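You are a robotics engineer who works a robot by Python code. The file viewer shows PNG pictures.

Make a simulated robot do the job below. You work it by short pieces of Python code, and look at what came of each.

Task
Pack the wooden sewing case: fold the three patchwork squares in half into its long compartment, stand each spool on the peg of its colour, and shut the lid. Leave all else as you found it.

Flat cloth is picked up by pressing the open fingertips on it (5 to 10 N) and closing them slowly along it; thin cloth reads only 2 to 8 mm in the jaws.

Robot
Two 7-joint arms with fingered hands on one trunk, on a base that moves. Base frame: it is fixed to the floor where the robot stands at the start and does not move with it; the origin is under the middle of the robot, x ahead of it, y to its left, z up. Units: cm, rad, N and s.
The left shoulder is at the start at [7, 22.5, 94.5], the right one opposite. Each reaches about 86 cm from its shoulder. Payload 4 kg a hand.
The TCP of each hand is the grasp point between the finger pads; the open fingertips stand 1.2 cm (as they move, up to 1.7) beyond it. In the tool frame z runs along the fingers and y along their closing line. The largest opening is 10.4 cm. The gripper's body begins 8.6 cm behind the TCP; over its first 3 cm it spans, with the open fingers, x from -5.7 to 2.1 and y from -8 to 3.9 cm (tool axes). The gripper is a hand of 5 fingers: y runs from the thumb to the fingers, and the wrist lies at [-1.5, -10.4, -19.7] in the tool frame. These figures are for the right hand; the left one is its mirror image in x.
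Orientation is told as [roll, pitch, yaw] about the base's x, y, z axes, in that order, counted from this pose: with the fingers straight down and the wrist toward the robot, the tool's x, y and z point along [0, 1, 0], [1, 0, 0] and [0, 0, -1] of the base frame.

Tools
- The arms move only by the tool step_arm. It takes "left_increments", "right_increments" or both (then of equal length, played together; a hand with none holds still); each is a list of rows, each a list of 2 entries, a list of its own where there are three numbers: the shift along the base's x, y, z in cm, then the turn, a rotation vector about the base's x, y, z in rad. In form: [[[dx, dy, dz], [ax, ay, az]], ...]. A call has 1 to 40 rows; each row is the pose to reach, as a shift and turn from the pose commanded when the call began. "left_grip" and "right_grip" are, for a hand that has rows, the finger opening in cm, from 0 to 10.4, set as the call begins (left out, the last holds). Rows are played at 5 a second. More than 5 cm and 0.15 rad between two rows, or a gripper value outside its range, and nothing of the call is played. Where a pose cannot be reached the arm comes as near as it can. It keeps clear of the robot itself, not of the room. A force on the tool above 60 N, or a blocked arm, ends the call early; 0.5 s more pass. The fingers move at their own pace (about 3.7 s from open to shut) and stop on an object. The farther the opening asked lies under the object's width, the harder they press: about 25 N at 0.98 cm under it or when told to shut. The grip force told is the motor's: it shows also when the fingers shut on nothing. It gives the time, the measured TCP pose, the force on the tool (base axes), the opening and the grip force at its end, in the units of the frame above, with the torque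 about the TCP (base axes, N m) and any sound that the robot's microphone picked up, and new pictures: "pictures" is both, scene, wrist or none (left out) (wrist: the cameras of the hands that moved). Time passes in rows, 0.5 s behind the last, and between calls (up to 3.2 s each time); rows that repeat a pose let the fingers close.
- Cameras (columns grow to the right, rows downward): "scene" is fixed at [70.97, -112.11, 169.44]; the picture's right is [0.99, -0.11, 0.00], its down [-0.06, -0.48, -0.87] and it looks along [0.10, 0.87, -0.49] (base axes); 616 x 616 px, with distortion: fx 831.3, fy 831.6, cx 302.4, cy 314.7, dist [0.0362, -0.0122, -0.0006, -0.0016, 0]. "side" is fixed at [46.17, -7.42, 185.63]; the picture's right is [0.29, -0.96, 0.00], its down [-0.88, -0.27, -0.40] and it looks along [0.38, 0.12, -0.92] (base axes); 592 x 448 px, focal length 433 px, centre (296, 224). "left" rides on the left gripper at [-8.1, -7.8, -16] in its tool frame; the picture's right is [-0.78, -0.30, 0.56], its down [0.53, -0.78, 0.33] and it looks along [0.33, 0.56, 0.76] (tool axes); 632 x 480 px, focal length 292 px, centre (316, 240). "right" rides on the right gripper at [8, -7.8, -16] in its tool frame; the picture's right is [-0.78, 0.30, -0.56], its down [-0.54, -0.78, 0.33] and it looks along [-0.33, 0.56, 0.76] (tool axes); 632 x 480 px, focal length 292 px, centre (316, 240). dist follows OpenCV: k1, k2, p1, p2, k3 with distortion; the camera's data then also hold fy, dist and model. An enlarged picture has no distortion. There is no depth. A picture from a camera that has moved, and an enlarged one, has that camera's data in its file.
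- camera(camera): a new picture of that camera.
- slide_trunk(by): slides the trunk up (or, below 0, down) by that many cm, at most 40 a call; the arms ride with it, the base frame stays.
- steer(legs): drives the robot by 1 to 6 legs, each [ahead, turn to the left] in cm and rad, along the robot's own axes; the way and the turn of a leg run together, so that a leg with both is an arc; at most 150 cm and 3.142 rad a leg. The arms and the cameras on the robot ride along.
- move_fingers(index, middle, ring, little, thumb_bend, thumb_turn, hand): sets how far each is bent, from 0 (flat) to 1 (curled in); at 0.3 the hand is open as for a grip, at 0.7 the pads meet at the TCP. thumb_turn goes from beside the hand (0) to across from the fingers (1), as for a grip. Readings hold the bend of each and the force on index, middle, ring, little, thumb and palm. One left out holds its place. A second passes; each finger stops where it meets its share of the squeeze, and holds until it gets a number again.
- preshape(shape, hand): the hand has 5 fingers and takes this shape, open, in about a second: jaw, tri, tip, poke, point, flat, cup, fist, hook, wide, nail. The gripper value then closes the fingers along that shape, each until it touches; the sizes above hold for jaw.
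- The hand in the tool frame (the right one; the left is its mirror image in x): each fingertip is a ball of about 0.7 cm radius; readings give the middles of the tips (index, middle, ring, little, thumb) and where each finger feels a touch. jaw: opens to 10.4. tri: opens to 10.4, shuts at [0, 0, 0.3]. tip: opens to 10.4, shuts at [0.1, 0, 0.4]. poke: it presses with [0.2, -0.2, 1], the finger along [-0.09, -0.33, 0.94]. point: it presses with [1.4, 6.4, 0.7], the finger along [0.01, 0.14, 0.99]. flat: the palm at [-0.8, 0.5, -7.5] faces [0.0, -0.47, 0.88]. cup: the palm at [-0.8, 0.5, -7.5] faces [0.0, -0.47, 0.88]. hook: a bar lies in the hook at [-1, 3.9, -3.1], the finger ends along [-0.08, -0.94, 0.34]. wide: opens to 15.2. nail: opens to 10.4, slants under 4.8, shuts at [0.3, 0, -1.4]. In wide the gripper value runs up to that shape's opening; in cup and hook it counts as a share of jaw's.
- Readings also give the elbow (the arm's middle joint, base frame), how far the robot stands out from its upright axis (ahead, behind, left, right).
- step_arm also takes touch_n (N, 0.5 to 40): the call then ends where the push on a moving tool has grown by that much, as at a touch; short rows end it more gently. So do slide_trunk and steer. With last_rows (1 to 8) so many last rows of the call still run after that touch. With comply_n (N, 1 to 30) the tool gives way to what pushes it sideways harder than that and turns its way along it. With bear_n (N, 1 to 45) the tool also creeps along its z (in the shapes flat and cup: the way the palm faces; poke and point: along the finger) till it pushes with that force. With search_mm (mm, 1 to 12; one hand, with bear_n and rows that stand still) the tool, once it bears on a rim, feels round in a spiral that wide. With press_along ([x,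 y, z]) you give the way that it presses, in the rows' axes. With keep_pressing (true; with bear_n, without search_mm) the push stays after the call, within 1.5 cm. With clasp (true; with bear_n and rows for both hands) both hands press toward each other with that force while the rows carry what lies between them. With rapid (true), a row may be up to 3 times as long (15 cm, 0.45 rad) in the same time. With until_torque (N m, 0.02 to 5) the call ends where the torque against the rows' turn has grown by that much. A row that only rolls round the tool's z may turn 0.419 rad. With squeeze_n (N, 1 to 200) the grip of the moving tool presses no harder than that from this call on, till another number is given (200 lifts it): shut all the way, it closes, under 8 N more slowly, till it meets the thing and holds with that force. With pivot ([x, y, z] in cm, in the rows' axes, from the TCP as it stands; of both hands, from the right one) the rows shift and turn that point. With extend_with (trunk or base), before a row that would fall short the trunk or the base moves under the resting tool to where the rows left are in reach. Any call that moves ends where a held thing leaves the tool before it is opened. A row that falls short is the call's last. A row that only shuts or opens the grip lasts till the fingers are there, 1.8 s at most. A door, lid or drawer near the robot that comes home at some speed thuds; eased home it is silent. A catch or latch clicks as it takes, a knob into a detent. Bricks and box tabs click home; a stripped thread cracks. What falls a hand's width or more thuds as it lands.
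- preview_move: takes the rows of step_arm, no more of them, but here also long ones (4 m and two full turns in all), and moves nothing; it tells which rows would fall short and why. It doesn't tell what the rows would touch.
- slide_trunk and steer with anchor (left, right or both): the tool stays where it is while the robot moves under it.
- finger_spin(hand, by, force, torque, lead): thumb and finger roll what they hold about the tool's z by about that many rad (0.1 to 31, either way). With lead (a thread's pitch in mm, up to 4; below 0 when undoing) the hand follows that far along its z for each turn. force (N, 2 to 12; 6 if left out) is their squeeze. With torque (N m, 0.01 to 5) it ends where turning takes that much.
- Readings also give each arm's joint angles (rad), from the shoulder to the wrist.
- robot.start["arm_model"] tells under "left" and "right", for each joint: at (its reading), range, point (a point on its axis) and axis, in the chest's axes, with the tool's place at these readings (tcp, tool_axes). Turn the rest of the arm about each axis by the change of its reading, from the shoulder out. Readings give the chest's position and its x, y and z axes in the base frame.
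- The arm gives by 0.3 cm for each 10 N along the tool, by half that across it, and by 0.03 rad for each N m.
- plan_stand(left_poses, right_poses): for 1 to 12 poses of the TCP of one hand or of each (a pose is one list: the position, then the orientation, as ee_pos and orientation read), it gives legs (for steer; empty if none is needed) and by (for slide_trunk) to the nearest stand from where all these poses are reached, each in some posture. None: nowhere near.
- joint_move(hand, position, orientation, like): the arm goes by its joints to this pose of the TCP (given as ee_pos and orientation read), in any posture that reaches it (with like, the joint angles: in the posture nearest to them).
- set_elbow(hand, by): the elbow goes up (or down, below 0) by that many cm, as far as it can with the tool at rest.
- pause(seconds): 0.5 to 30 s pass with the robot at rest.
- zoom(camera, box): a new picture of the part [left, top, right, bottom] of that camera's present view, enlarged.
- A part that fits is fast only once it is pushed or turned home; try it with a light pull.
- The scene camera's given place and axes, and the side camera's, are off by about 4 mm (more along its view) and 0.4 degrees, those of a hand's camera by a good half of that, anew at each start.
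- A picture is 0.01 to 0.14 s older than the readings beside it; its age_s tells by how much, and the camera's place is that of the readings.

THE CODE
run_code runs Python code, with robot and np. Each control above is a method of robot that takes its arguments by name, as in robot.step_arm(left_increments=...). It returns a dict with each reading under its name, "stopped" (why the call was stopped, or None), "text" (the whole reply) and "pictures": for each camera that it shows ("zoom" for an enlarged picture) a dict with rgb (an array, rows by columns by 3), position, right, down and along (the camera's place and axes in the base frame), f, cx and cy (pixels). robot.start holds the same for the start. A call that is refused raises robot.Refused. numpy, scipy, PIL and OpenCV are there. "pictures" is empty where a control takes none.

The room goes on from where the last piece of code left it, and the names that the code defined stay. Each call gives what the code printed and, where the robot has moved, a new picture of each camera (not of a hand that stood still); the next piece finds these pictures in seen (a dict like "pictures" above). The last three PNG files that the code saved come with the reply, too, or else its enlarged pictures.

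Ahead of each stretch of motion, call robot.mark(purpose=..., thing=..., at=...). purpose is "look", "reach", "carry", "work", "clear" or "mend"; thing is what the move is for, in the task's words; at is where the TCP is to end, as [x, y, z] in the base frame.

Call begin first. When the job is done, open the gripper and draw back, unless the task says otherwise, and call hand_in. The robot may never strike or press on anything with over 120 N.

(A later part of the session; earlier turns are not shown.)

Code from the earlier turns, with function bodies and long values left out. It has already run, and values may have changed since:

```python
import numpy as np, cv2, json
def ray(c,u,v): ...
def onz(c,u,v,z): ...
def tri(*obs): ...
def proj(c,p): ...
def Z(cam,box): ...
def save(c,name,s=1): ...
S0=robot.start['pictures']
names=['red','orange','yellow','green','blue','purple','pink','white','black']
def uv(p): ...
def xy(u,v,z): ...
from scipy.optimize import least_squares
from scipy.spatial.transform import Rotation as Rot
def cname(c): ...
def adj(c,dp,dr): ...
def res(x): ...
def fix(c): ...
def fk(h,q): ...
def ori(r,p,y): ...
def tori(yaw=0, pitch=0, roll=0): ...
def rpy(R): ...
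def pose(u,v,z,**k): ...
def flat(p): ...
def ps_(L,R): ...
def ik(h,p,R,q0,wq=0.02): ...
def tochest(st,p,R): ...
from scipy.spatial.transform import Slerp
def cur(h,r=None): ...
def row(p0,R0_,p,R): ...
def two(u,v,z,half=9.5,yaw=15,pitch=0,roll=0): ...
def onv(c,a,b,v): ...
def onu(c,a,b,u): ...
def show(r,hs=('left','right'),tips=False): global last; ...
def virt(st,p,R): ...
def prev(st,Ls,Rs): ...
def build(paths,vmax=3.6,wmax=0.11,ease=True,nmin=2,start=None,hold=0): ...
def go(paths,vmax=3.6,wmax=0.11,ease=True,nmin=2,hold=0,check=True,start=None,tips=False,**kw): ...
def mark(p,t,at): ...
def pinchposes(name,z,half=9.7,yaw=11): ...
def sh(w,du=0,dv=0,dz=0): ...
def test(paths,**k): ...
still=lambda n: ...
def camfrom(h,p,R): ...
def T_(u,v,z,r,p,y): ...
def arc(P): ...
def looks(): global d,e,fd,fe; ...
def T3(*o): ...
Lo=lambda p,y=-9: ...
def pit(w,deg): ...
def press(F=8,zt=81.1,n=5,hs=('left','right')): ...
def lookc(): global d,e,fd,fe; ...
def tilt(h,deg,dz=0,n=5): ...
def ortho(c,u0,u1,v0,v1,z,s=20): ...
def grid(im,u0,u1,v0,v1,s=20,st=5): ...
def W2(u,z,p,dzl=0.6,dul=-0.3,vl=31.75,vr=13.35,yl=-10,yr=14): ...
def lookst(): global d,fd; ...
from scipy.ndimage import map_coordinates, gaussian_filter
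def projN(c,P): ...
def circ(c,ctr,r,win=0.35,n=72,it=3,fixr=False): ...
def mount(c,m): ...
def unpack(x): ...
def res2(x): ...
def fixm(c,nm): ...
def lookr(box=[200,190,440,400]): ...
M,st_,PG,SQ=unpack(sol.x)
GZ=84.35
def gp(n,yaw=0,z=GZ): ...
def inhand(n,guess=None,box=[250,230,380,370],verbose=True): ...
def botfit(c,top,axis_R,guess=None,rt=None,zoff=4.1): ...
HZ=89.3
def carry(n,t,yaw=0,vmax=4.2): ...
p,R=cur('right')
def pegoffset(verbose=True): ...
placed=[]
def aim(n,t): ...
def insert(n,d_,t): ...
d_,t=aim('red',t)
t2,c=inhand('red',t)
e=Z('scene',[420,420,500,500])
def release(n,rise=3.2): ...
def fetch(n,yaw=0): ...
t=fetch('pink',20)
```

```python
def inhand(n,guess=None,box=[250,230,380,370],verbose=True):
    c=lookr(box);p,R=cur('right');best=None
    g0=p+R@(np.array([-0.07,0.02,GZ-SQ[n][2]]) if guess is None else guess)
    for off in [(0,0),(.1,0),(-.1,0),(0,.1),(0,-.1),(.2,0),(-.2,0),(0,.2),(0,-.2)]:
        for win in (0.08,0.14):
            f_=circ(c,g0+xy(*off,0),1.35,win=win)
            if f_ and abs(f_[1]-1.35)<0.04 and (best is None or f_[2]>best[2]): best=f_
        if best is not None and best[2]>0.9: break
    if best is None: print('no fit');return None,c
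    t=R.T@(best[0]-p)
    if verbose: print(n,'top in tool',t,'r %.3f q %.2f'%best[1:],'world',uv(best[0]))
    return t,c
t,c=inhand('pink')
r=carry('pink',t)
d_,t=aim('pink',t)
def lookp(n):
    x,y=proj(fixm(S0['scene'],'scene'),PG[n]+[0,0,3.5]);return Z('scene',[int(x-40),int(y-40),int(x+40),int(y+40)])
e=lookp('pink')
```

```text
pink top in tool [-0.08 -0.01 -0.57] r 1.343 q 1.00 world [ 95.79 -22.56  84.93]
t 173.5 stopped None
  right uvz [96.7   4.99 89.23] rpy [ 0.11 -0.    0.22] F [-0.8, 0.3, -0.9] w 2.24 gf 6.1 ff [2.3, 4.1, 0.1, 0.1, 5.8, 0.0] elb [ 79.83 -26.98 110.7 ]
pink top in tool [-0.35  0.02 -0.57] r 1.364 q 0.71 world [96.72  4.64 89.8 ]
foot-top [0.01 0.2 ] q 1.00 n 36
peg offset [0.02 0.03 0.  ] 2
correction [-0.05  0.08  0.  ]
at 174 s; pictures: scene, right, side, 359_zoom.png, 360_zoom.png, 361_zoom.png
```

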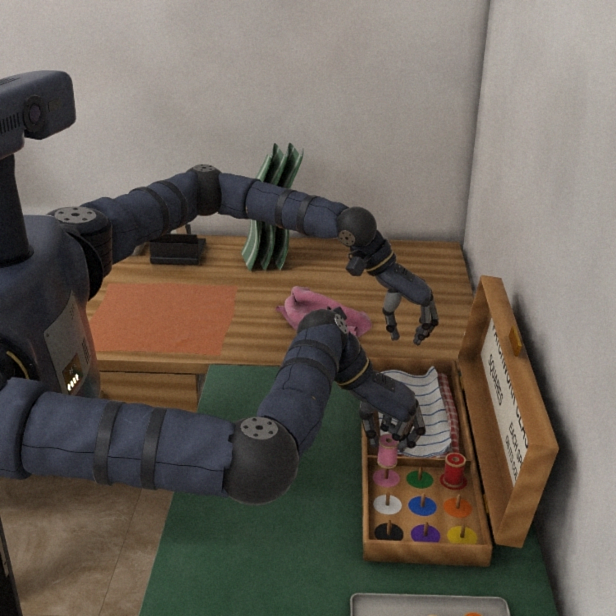

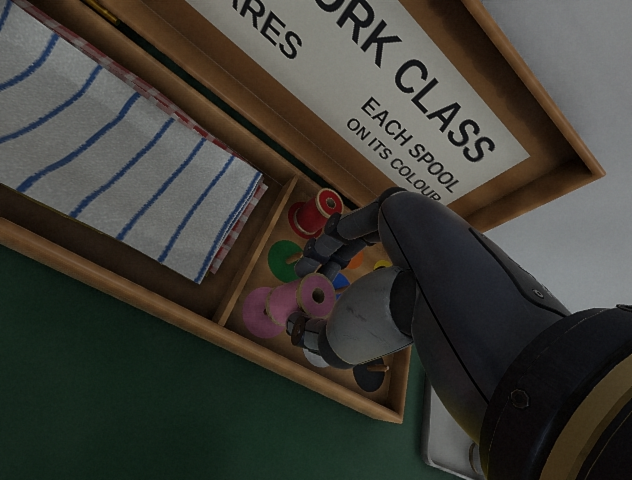

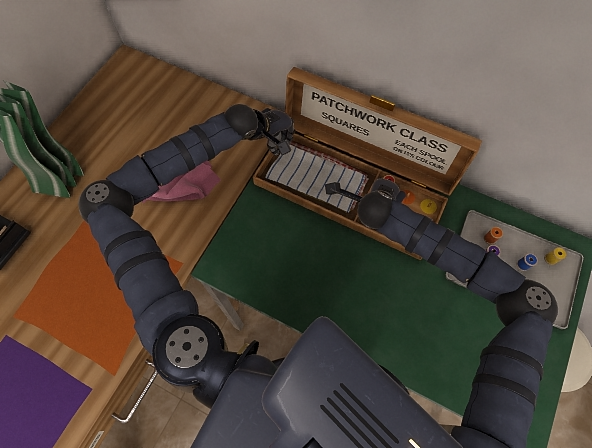

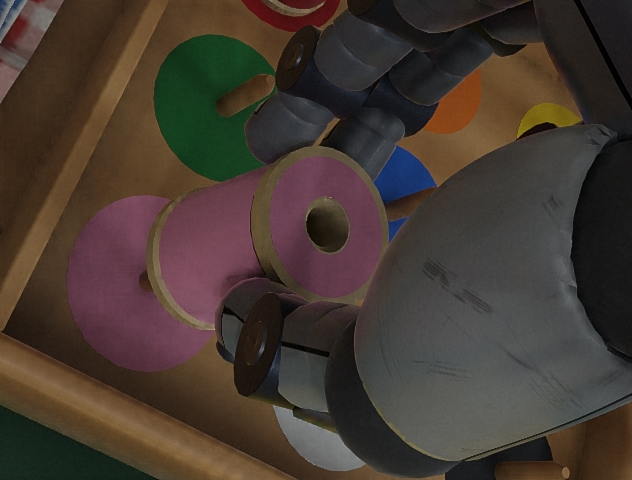

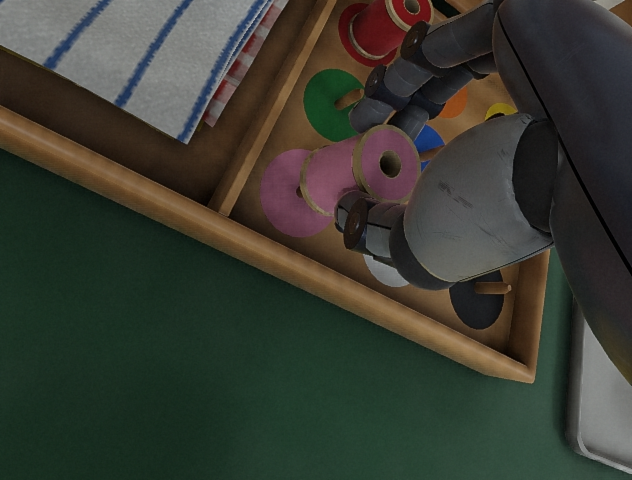

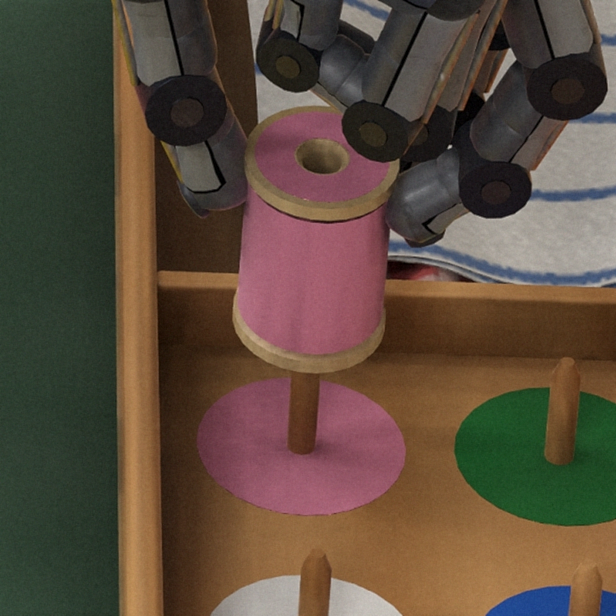

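```python
r=insert('pink',d_,t)
t2,c=inhand('pink',t);e=lookp('pink')
```

```text
t 175.6 stopped None
  right uvz [96.61  5.04 86.05] rpy [ 0.23 -0.11  0.22] F [1.9, 1.6, 0.5] w 2.52 gf 6.8 ff [2.3, 3.9, 0.0, 0.0, 5.5, 0.1] elb [ 79.6  -26.81 108.9 ]
pink top in tool [-0.29  0.03 -0.57] r 1.335 q 0.93 world [96.64  4.74 86.62]
at 176 s; pictures: scene, right, side, 364_zoom.png, 365_zoom.png
```

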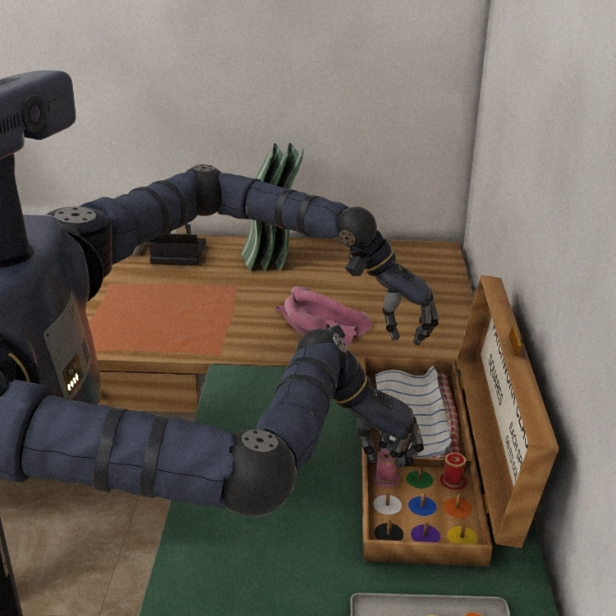

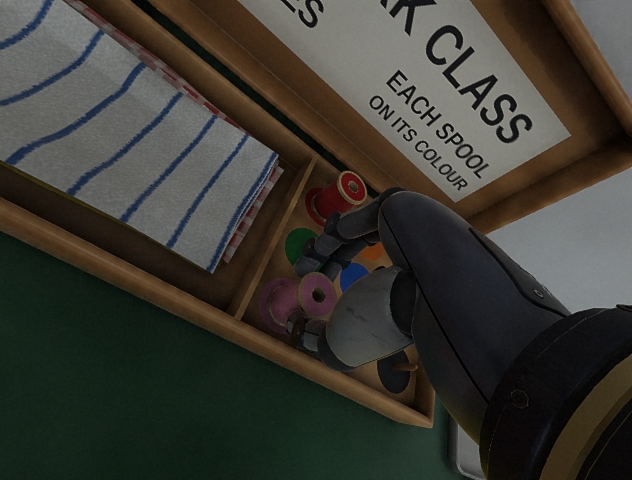

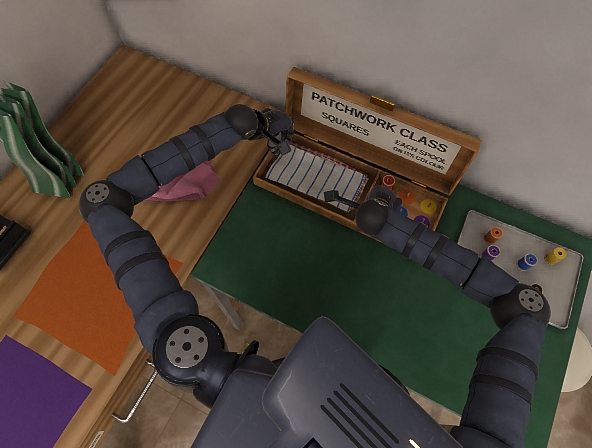

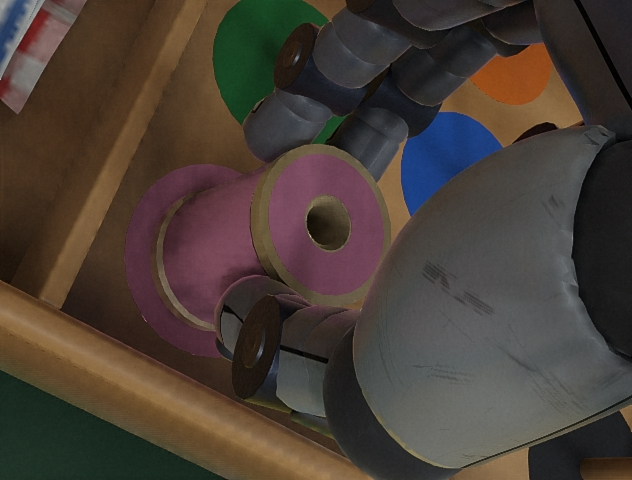

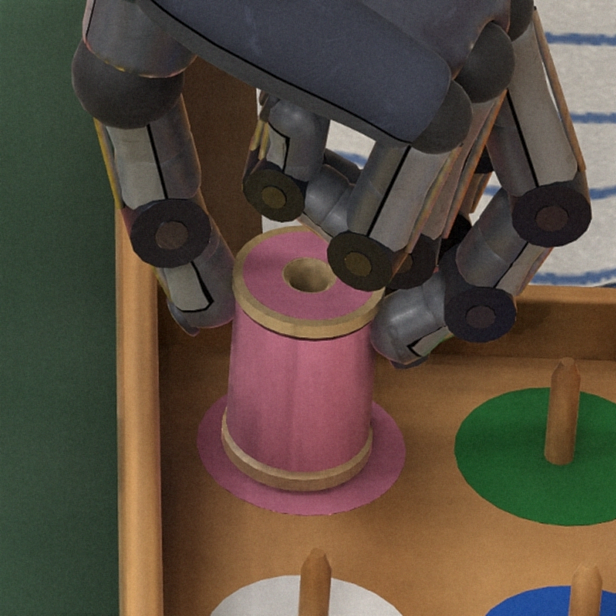

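```python
SQZ=9
def fetch(n,yaw=0):
    p,R=cur('right');g_,Rt=gp(n,yaw);g_=g_+0.07*Rt[:,0]+0.06*Rt[:,1]
    a=uv(p);b=uv(g_);dv=b-a;L=np.hypot(*dv[:2]);e_=np.r_[dv[:2]/L,0]
    mark('reach',n+' spool',g_)
    sl=Slerp([0,1],Rot.from_matrix([R,Rt]))
    W=[(xy(*(a+0.35*L*e_)[:2],90.3),sl(0.4).as_matrix()),(xy(*(b-2.0*e_)[:2],89.0),Rt),(g_+[0,0,2.4],Rt)]
    inc=build({'right':W},vmax=4.2,wmax=.13)
    lastrow=inc['right_increments'][-1]
    inc['right_increments']+=[[[lastrow[0][0],lastrow[0][1],lastrow[0][2]-dz],lastrow[1]] for dz in (1.0,1.9,2.4)]
    tx=robot.preview_move(**inc)['text']
    if 'every row is in reach' not in tx: print(tx);raise RuntimeError
    r=robot.step_arm(**inc);show(r,hs=['right'])
    assert r['stopped'] is None
    r=robot.step_arm(right_increments=still(1),right_grip=2.0,squeeze_n=SQZ);show(r,hs=['right'])
    t,c=inhand(n);assert t is not None and np.hypot(*t[:2])<0.45 and r['right_gripper_force']>4
    return t
def do(n,ypick=0,yplace=0):
    t=fetch(n,ypick);r=carry(n,t,yplace);assert r['stopped'] is None
    d_,t=aim(n,t);assert np.linalg.norm(d_)<0.5
    r=insert(n,d_,t);t2,c=inhand(n,t);e=lookp(n);save(c,'a.png');save(e,'e.png')
    return t2
release('pink')
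t=do('white',-5,0)
```

```text
t 177.8 stopped None
  right uvz [96.55  5.   89.21] rpy [ 0.23 -0.11  0.22] F [1.3, 1.5, -1.7] w 4.34 gf 0.1 ff [0.0, 0.0, 0.0, 0.0, 0.1, 0.0] elb [ 79.83 -26.98 110.8 ]
t 180.9 stopped None
  right uvz [ 93.75 -27.6   84.4 ] rpy [ 0.    0.23 -5.11] F [1.5, 0.4, 0.7] w 4.34 gf 0.0 ff [0.1, 0.0, 0.0, 0.0, 0.0, 0.0] elb [ 65.38 -52.95 110.21]
t 182.6 stopped None
  right uvz [ 93.75 -27.64  84.41] rpy [ 0.    0.23 -5.11] F [-0.7, 0.9, 0.4] w 2.52 gf 8.8 ff [3.1, 4.3, 0.1, 0.0, 7.5, 0.0] elb [ 65.38 -52.95 110.21]
white top in tool [-0.08 -0.05 -0.57] r 1.338 q 1.00 world [ 93.7  -27.72  84.98]
t 185.1 stopped None
  right uvz [96.66 -1.13 89.27] rpy [-0.11 -0.17 -0.18] F [1.4, 2.7, -0.5] w 2.34 gf 8.4 ff [3.0, 4.0, 0.1, 0.1, 7.2, 0.1] elb [ 79.21 -32.77 111.1 ]
white top in tool [-0.05 -0.1  -0.57] r 1.348 q 1.00 world [96.56 -1.17 89.84]
foot-top [ 0.05 -0.07] q 1.00 n 36
peg offset [-0.01  0.01  0.  ] 4
correction [ 0.04 -0.02  0.  ]
t 187.1 stopped None
  right uvz [96.73 -1.14 86.  ] rpy [-0.11 -0.17 -0.18] F [-0.8, -1.4, 1.0] w 2.34 gf 9.0 ff [2.7, 5.2, 0.1, 0.0, 7.8, 0.0] elb [ 78.98 -32.61 109.2 ]
white top in tool [-0.1  -0.07 -0.57] r 1.345 q 1.00 world [96.66 -1.23 86.57]
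at 187 s; pictures: scene, right, side, a.png, e.png
```

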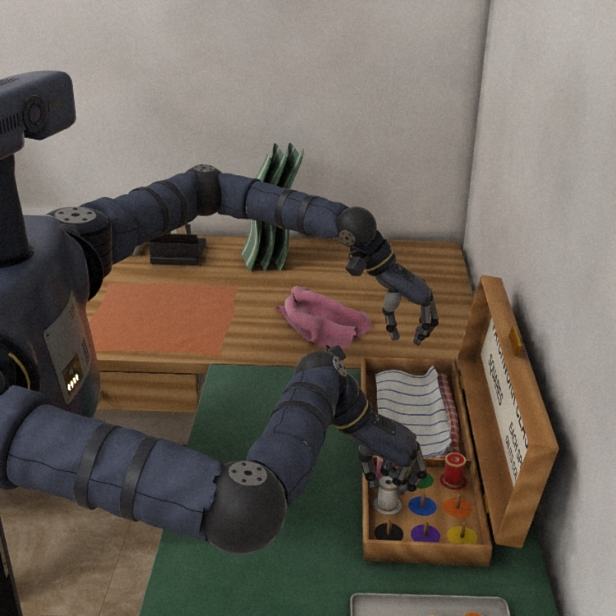

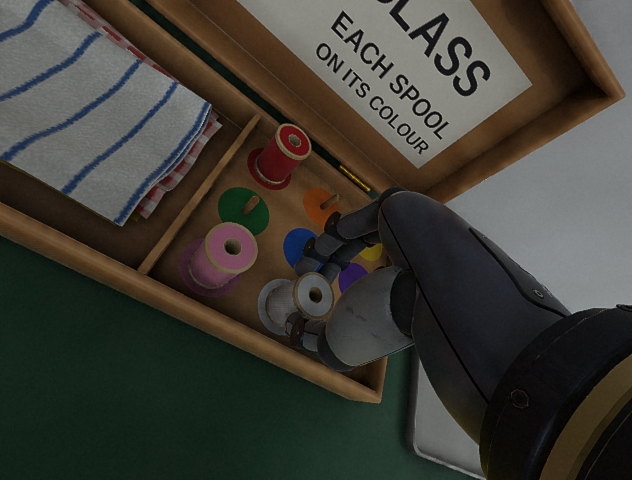

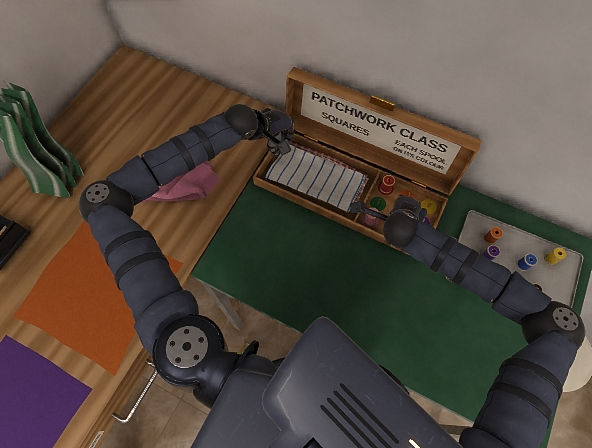

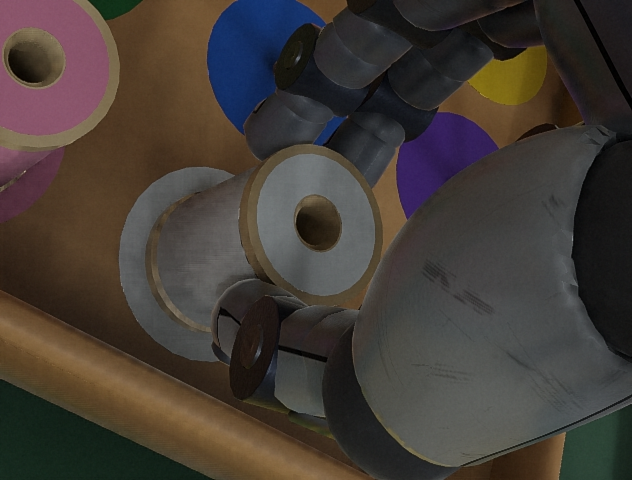

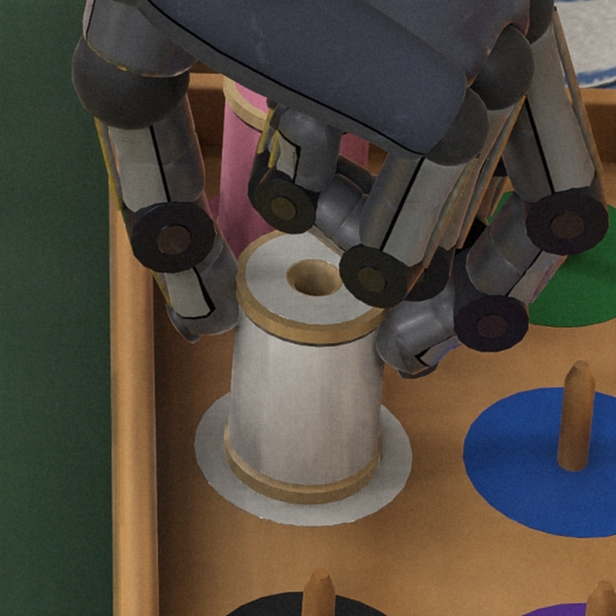

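```python
release('white')
t=do('black',-8,0)
```

```text
t 189.5 stopped None
  right uvz [96.74 -1.23 89.16] rpy [ 0.   -0.17 -0.18] F [1.4, -1.1, 0.3] w 4.3 gf 0.1 ff [0.0, 0.0, 0.0, 0.0, 0.1, 0.1] elb [ 79.13 -32.88 111.  ]
t 192.5 stopped None
  right uvz [ 96.45 -37.46  84.39] rpy [ 0.29  0.29 -7.92] F [-0.3, -2.4, 0.6] w 4.3 gf 0.0 ff [0.0, 0.1, 0.0, 0.0, 0.0, 0.0] elb [ 61.53 -55.35 111.4 ]
t 194.0 stopped None
  right uvz [ 96.47 -37.45  84.43] rpy [ 0.17  0.23 -7.92] F [-1.6, -2.7, 2.1] w 2.48 gf 7.0 ff [2.7, 3.5, 0.1, 0.1, 5.8, 0.1] elb [ 61.53 -55.35 111.4 ]
black top in tool [ 0.04 -0.16 -0.57] r 1.339 q 1.00 world [ 96.32 -37.39  85.  ]
t 196.7 stopped None
  right uvz [96.74 -7.33 89.27] rpy [ 0.   -0.29  0.22] F [-0.8, -2.9, -0.3] w 2.45 gf 6.2 ff [2.2, 3.3, 0.0, 0.1, 5.3, 0.0] elb [ 77.38 -38.57 111.5 ]
black top in tool [ 0.05 -0.17 -0.57] r 1.334 q 1.00 world [96.57 -7.28 89.84]
foot-top [ 0.06 -0.06] q 1.00 n 36
peg offset [-0.01  0.02  0.  ] 4
correction [ 0.03 -0.02  0.  ]
t 198.7 stopped None
  right uvz [96.8  -7.38 86.02] rpy [-0.11 -0.11  0.1 ] F [0.6, 0.1, 2.9] w 2.52 gf 6.4 ff [3.0, 4.0, 0.1, 0.1, 5.3, 0.1] elb [ 77.23 -38.29 109.7 ]
black top in tool [ 0.02 -0.16 -0.57] r 1.349 q 1.00 world [96.63 -7.36 86.59]
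at 199 s; pictures: scene, right, side, a.png, e.png
```

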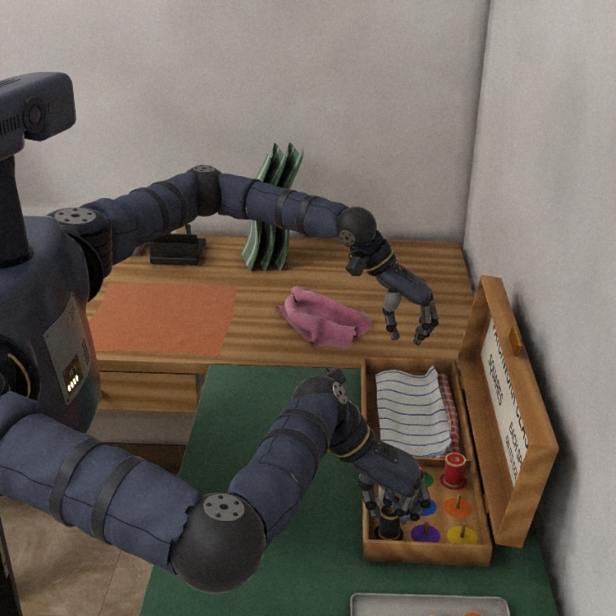

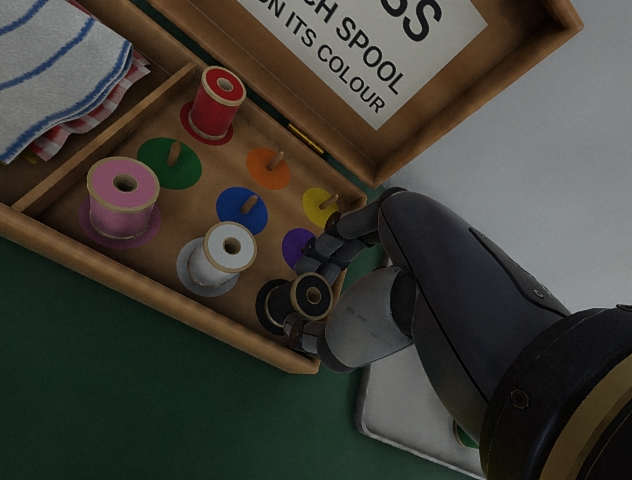

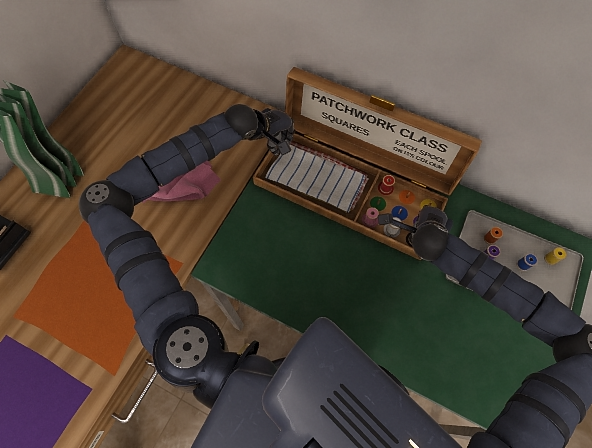

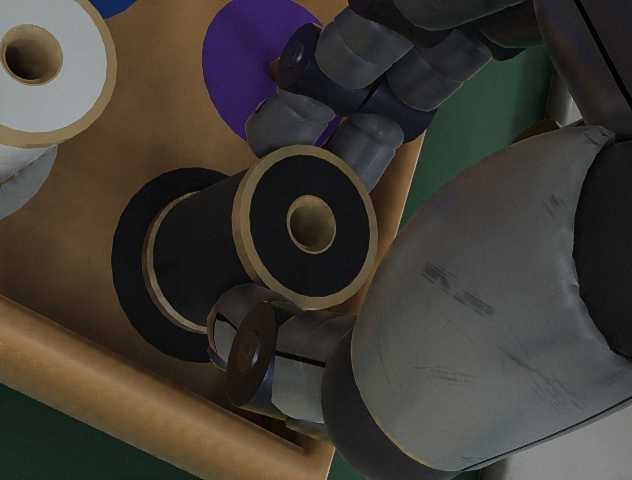

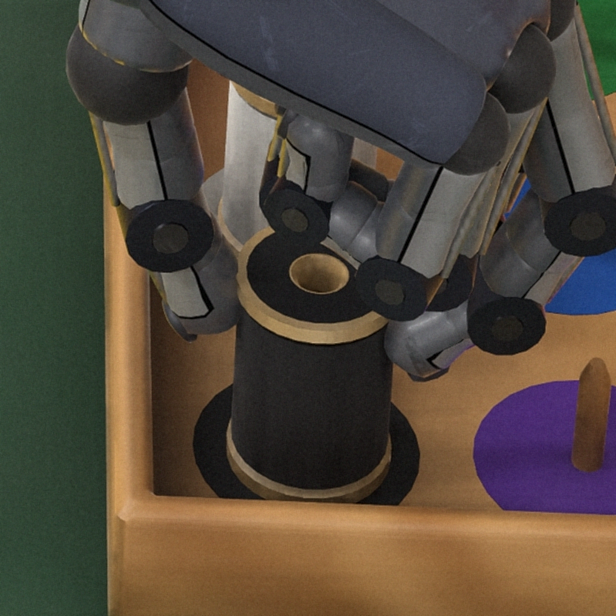

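```python
release('black')
t=do('blue',15,38)
```

```text
t 201.0 stopped None
  right uvz [96.73 -7.4  89.19] rpy [-0.11 -0.23  0.1 ] F [1.1, 0.9, -0.4] w 4.27 gf 0.0 ff [0.1, 0.1, 0.1, 0.1, 0.1, 0.0] elb [ 77.38 -38.57 111.59]
t 203.8 stopped None
  right uvz [103.37 -34.42  84.35] rpy [ 0.11  0.23 14.77] F [1.8, 1.3, 1.9] w 4.27 gf 0.1 ff [0.0, 0.0, 0.0, 0.1, 0.0, 0.1] elb [ 66.55 -52.13 110.8 ]
t 205.3 stopped None
  right uvz [103.36 -34.42  84.38] rpy [ 0.11  0.23 14.77] F [1.1, 1.9, 1.3] w 2.52 gf 6.6 ff [2.3, 3.6, 0.1, 0.1, 5.9, 0.0] elb [ 66.55 -52.13 110.8 ]
blue top in tool [-0.05 -0.02 -0.57] r 1.345 q 1.00 world [103.36 -34.47  84.95]
t 208.1 stopped None
  right uvz [101.93  -1.14  89.24] rpy [-0.11  0.   38.09] F [3.9, 0.3, 0.4] w 2.52 gf 6.6 ff [1.6, 3.7, 0.0, 0.1, 5.2, 0.0] elb [ 78.62 -35.21 111.9 ]
blue top in tool [-0.09 -0.07 -0.57] r 1.354 q 1.00 world [101.94  -1.25  89.81]
foot-top [ 0.11 -0.05] q 1.00 n 36
peg offset [-0.08 -0.09  0.  ] 3
correction [-0.15 -0.07  0.  ]
t 210.1 stopped None
  right uvz [101.76  -1.27  86.04] rpy [-0.11  0.   38.09] F [-0.9, 3.2, 0.7] w 2.55 gf 6.0 ff [1.8, 3.9, 0.1, 0.0, 5.2, 0.0] elb [ 78.41 -35.14 110.1 ]
blue top in tool [-0.08 -0.04 -0.57] r 1.359 q 1.00 world [101.78  -1.36  86.61]
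at 210 s; pictures: scene, right, side, a.png, e.png
```

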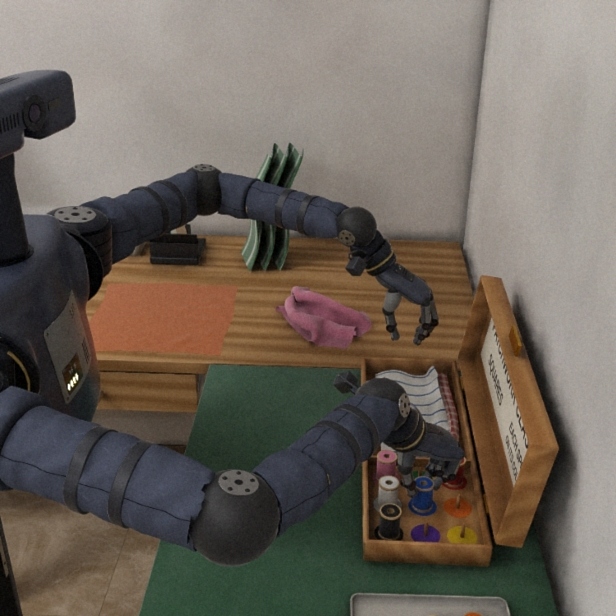

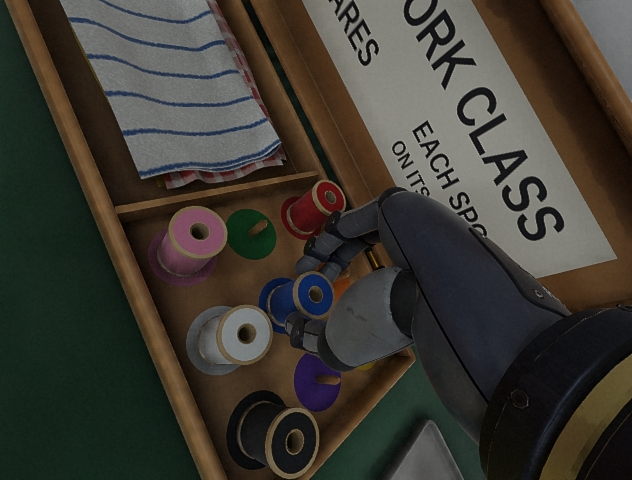

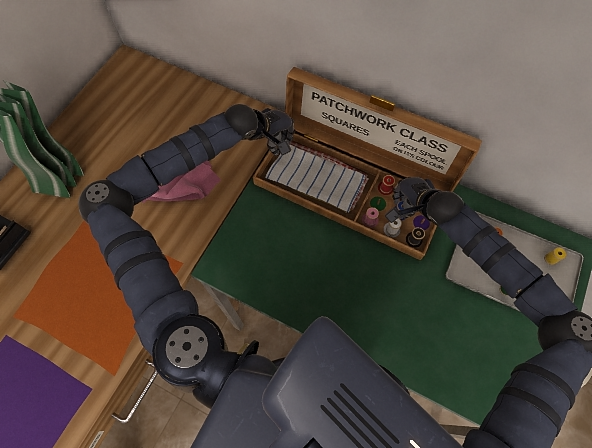

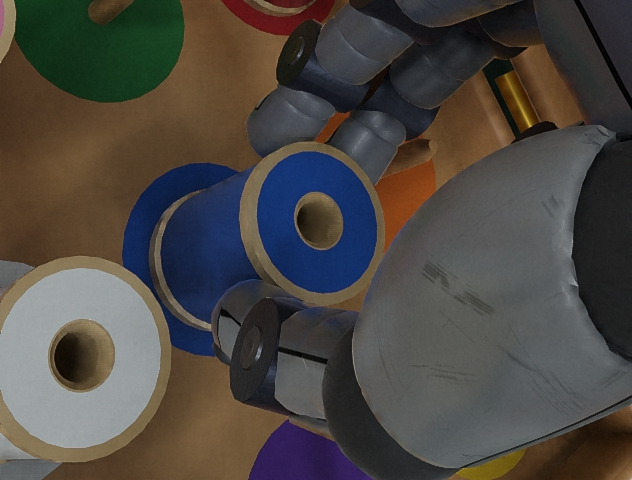

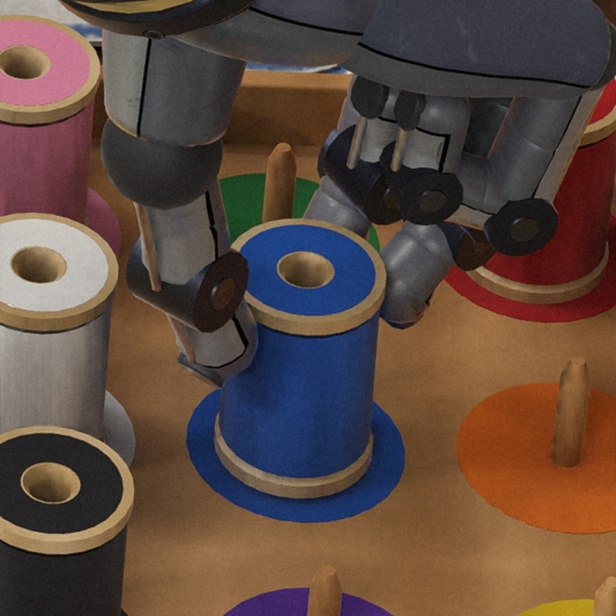

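```python
release('blue')
t=do('green',38,55)
```

```text
t 213.1 stopped None
  right uvz [101.74  -1.2   89.14] rpy [-0.11  0.   38.09] F [-1.6, 2.6, 0.9] w 4.27 gf 0.1 ff [0.0, 0.1, 0.1, 0.0, 0.0, 0.0] elb [ 78.56 -35.42 111.9 ]
t 216.1 stopped None
  right uvz [ 95.08 -32.51  84.34] rpy [-0.11 -0.   38.03] F [-0.8, 1.5, 0.9] w 4.27 gf 0.1 ff [0.1, 0.1, 0.0, 0.1, 0.0, 0.0] elb [ 61.61 -55.23 111.2 ]
t 217.6 stopped None
  right uvz [ 95.09 -32.47  84.36] rpy [-0.11 -0.11 38.03] F [-1.0, 3.2, 1.1] w 2.52 gf 6.7 ff [2.1, 3.4, 0.0, 0.0, 5.3, 0.0] elb [ 61.61 -55.23 111.2 ]
green top in tool [ 0.02 -0.11 -0.57] r 1.351 q 1.00 world [ 94.98 -32.53  84.93]
t 221.4 stopped None
  right uvz [102.06   4.89  89.37] rpy [ 0.17 -0.23 54.88] F [-0.8, 1.3, -0.1] w 2.31 gf 8.6 ff [3.6, 4.5, 0.0, 0.0, 7.9, 0.1] elb [ 79.67 -30.15 111.5 ]
green top in tool [ 0.09 -0.09 -0.57] r 1.346 q 1.00 world [101.93   4.87  89.94]
foot-top [ 0.08 -0.03] q 1.00 n 36
peg offset [-0.06 -0.15  0.  ] 4
correction [-0.09 -0.16  0.  ]
t 223.5 stopped None
  right uvz [101.96   4.75  86.03] rpy [ 0.17 -0.23 54.88] F [1.8, -0.4, -0.6] w 2.31 gf 8.4 ff [3.6, 4.3, 0.1, 0.1, 7.5, 0.0] elb [ 79.54 -29.97 109.6 ]
green top in tool [ 0.11 -0.1  -0.57] r 1.347 q 1.00 world [101.81   4.73  86.6 ]
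at 224 s; pictures: scene, right, side, a.png, e.png
```

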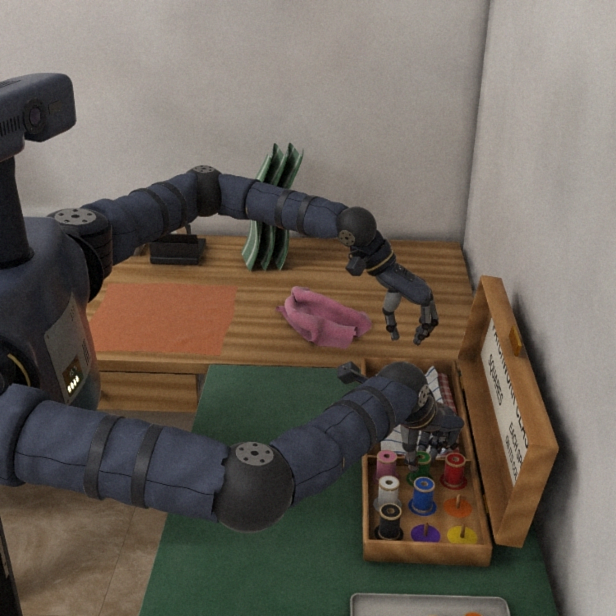

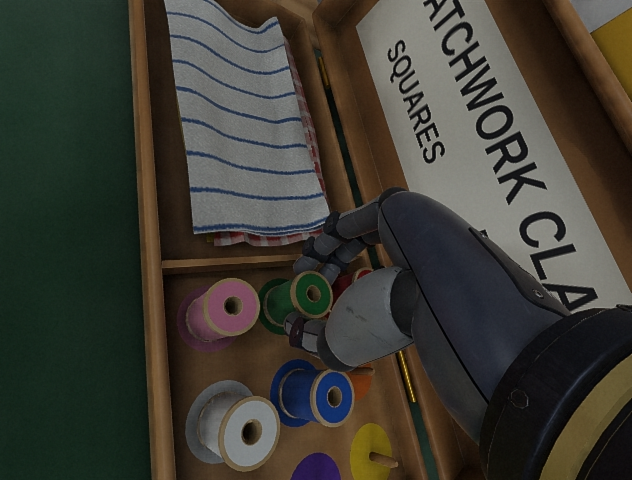

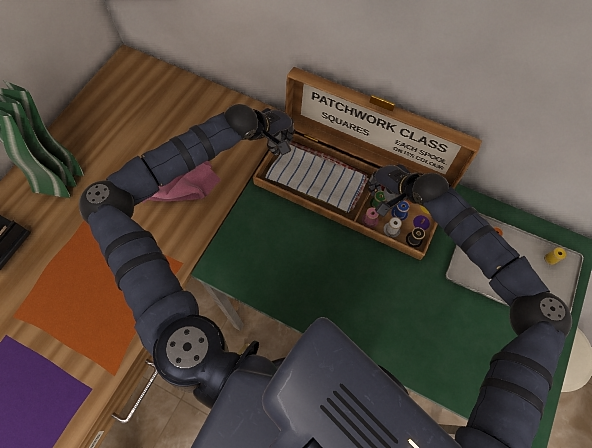

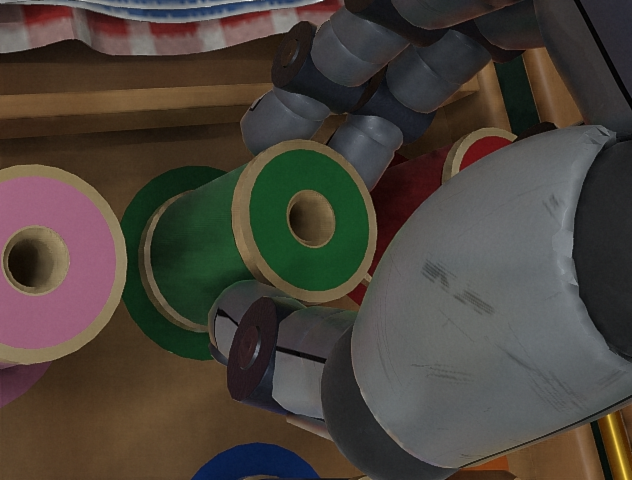

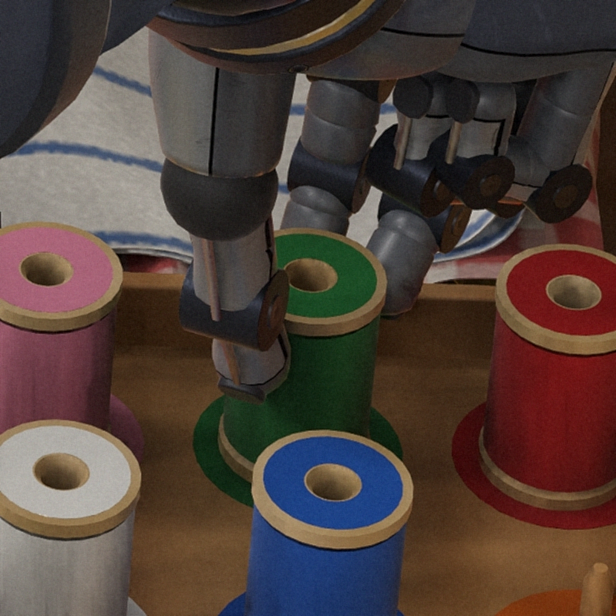

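```python
def carry(n,t,yaw=0,vmax=4.2):
    p,R=cur('right');Rt=tori(yaw=yaw);goal=PG[n]-Rt@np.r_[t[:2],0];goal[2]=HZ
    a=uv(p);b=uv(goal);sl=Slerp([0,1],Rot.from_matrix([R,Rt]))
    mark('carry',n+' spool',np.r_[goal[:2],86.0])
    W=[(p+[0,0,4.6],R)]+[(xy(u,v,z),sl(k).as_matrix()) for u,v,z,k in VIA[n]]+[(goal,Rt)]
    return go({'right':W},vmax=vmax,wmax=.13)
VIA={'orange':[(104.8,-21,91.7,.2),(103.6,-10,92,.7),(105.2,-2.8,91.8,1)],
     'yellow':[(106.8,-36,91.7,.2),(103.5,-15,92,.8),(104.3,-7.6,91.3,1)],
     'purple':[(101.3,-22,91.7,.25),(101.6,-10,91.9,1)]}
release('green')
t=do('orange',50,35)
```

```text
t 225.8 stopped None
  right uvz [101.91   4.79  89.28] rpy [ 0.17 -0.23 54.88] F [0.1, 0.5, -1.7] w 4.23 gf 0.1 ff [0.1, 0.1, 0.1, 0.1, 0.0, 0.1] elb [ 79.69 -30.25 111.6 ]
t 228.9 stopped None
  right uvz [106.51 -25.04  84.25] rpy [-0.29  0.29 50.29] F [-1.3, 0.9, -0.2] w 4.23 gf 0.0 ff [0.0, 0.0, 0.1, 0.0, 0.0, 0.1] elb [ 72.65 -45.79 108.4 ]
t 230.4 stopped None
  right uvz [106.55 -25.    84.3 ] rpy [-0.29  0.29 50.29] F [-1.5, 0.5, 1.0] w 2.27 gf 6.5 ff [2.8, 3.8, 0.0, 0.1, 6.7, 0.1] elb [ 72.65 -45.79 108.4 ]
orange top in tool [-0.   -0.1  -0.57] r 1.356 q 1.00 world [106.48 -25.08  84.87]
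t 232.9 stopped None
  right uvz [107.3   -1.19  89.27] rpy [ 0.11  0.11 34.82] F [0.6, 0.8, 2.2] w 2.31 gf 8.7 ff [3.6, 4.7, 0.0, 0.0, 8.2, 0.0] elb [ 79.47 -31.91 112.1 ]
orange top in tool [-0.01 -0.06 -0.57] r 1.349 q 1.00 world [107.26  -1.24  89.84]
foot-top [0.03 0.  ] q 1.00 n 36
peg offset [-0.05 -0.06  0.  ] 3
correction [-0.07 -0.11  0.  ]
t 234.8 stopped None
  right uvz [107.25  -1.29  86.05] rpy [ 0.11  0.   34.82] F [-0.7, -1.5, -2.1] w 2.42 gf 6.2 ff [2.6, 4.0, 0.1, 0.0, 6.0, 0.0] elb [ 79.32 -31.63 110.3 ]
orange top in tool [ 0.   -0.1  -0.57] r 1.359 q 1.00 world [107.16  -1.35  86.62]
at 235 s; pictures: scene, right, side, a.png, e.png
```

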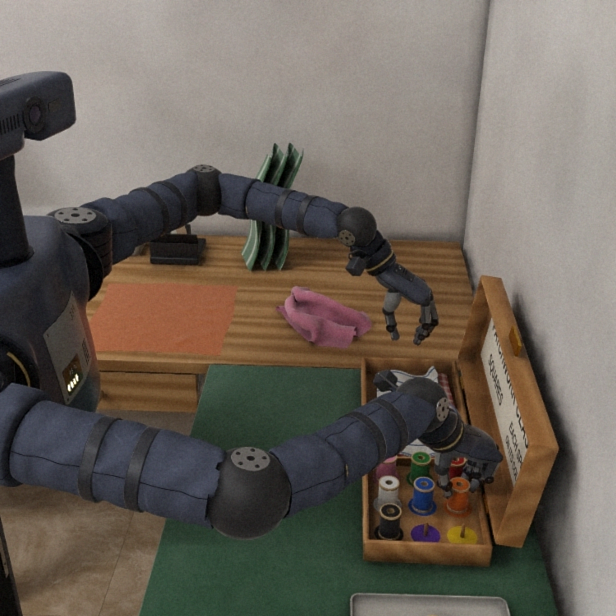

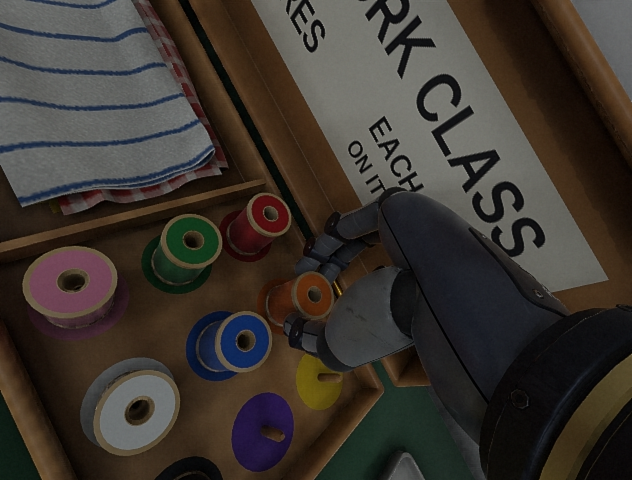

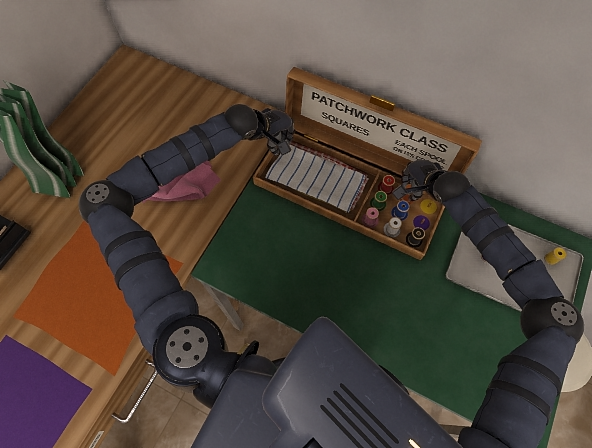

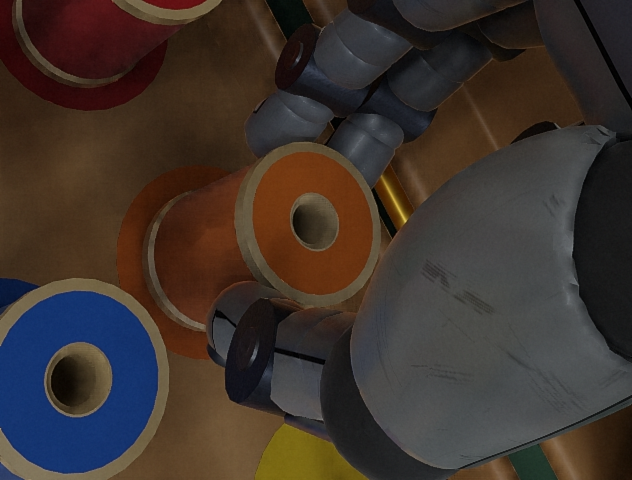

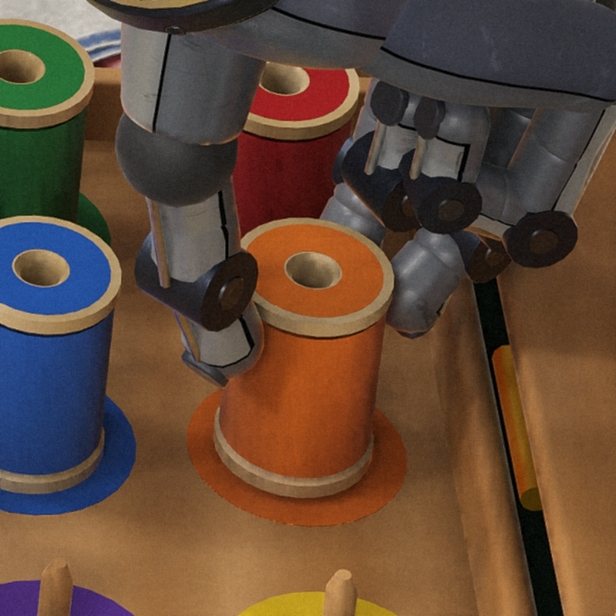

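```python
FV={'yellow':[(104.2,-5,90.2,.15),(103.8,-15,90.3,.45)],'purple':[(104.2,-7.6,89.8,.03),(102.5,-13,90,.3)]}
def fetch(n,yaw=0):
    p,R=cur('right');g_,Rt=gp(n,yaw);g_=g_+0.04*Rt[:,0]+0.12*Rt[:,1]
    b=uv(g_);a=np.array(FV[n][-1][:3]);dv=b-a;e_=np.r_[dv[:2]/np.hypot(*dv[:2]),0]
    mark('reach',n+' spool',g_)
    sl=Slerp([0,1],Rot.from_matrix([R,Rt]))
    W=[(xy(u,v,z),sl(k).as_matrix()) for u,v,z,k in FV[n]]+[(xy(*(b-2.0*e_)[:2],89.0),Rt),(g_+[0,0,2.4],Rt)]
    inc=build({'right':W},vmax=4.2,wmax=.13)
    lastrow=inc['right_increments'][-1]
    inc['right_increments']+=[[[lastrow[0][0],lastrow[0][1],lastrow[0][2]-dz],lastrow[1]] for dz in (1.0,1.9,2.4)]
    tx=robot.preview_move(**inc)['text']
    if 'every row is in reach' not in tx: print(tx);raise RuntimeError
    r=robot.step_arm(**inc);show(r,hs=['right'])
    assert r['stopped'] is None
    r=robot.step_arm(right_increments=still(1),right_grip=2.0,squeeze_n=SQZ);show(r,hs=['right'])
    t,c=inhand(n);assert t is not None and np.hypot(*t[:2])<0.45 and r['right_gripper_force']>4
    return t
release('orange')
t=do('yellow',5,0)
```

```text
t 237.0 stopped None
  right uvz [107.22  -1.31  89.24] rpy [ 0.11 -0.11 34.82] F [-1.2, 0.9, -2.2] w 4.27 gf 0.0 ff [0.0, 0.1, 0.1, 0.0, 0.0, 0.0] elb [ 79.39 -32.03 112.2 ]
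t 240.4 stopped None
  right uvz [108.14 -40.3   84.3 ] rpy [0.29 0.11 5.09] F [-1.6, -1.8, -2.6] w 4.27 gf 0.1 ff [0.0, 0.0, 0.0, 0.1, 0.0, 0.0] elb [ 68.61 -50.56 111.2 ]
t 241.9 stopped None
  right uvz [108.13 -40.29  84.31] rpy [0.29 0.11 5.2 ] F [-2.0, -2.0, -2.6] w 2.52 gf 6.2 ff [2.4, 4.6, 0.1, 0.1, 6.8, 0.0] elb [ 68.61 -50.56 111.2 ]
yellow top in tool [-0.12 -0.02 -0.57] r 1.358 q 1.00 world [108.12 -40.41  84.88]
t 245.0 stopped None
  right uvz [107.28  -7.33  89.31] rpy [-0.23  0.11 -0.01] F [-2.4, -1.3, -2.7] w 2.59 gf 9.5 ff [2.4, 5.3, 0.1, 0.0, 7.3, 0.1] elb [ 79.01 -33.92 113.1 ]
yellow top in tool [-0.14 -0.04 -0.57] r 1.353 q 1.00 world [107.24  -7.47  89.88]
foot-top [ 0.02 -0.05] q 1.00 n 36
peg offset [0.01 0.   0.  ] 2
correction [0.   0.13 0.  ]
t 247.0 stopped None
  right uvz [107.34  -7.16  86.  ] rpy [-0.23  0.11 -0.01] F [1.2, -0.7, 1.1] w 2.59 gf 9.4 ff [2.3, 5.4, 0.0, 0.1, 7.6, 0.0] elb [ 79.02 -33.41 111.2 ]
yellow top in tool [-0.14 -0.03 -0.57] r 1.359 q 1.00 world [107.31  -7.3   86.57]
at 247 s; pictures: scene, right, side, a.png, e.png
```

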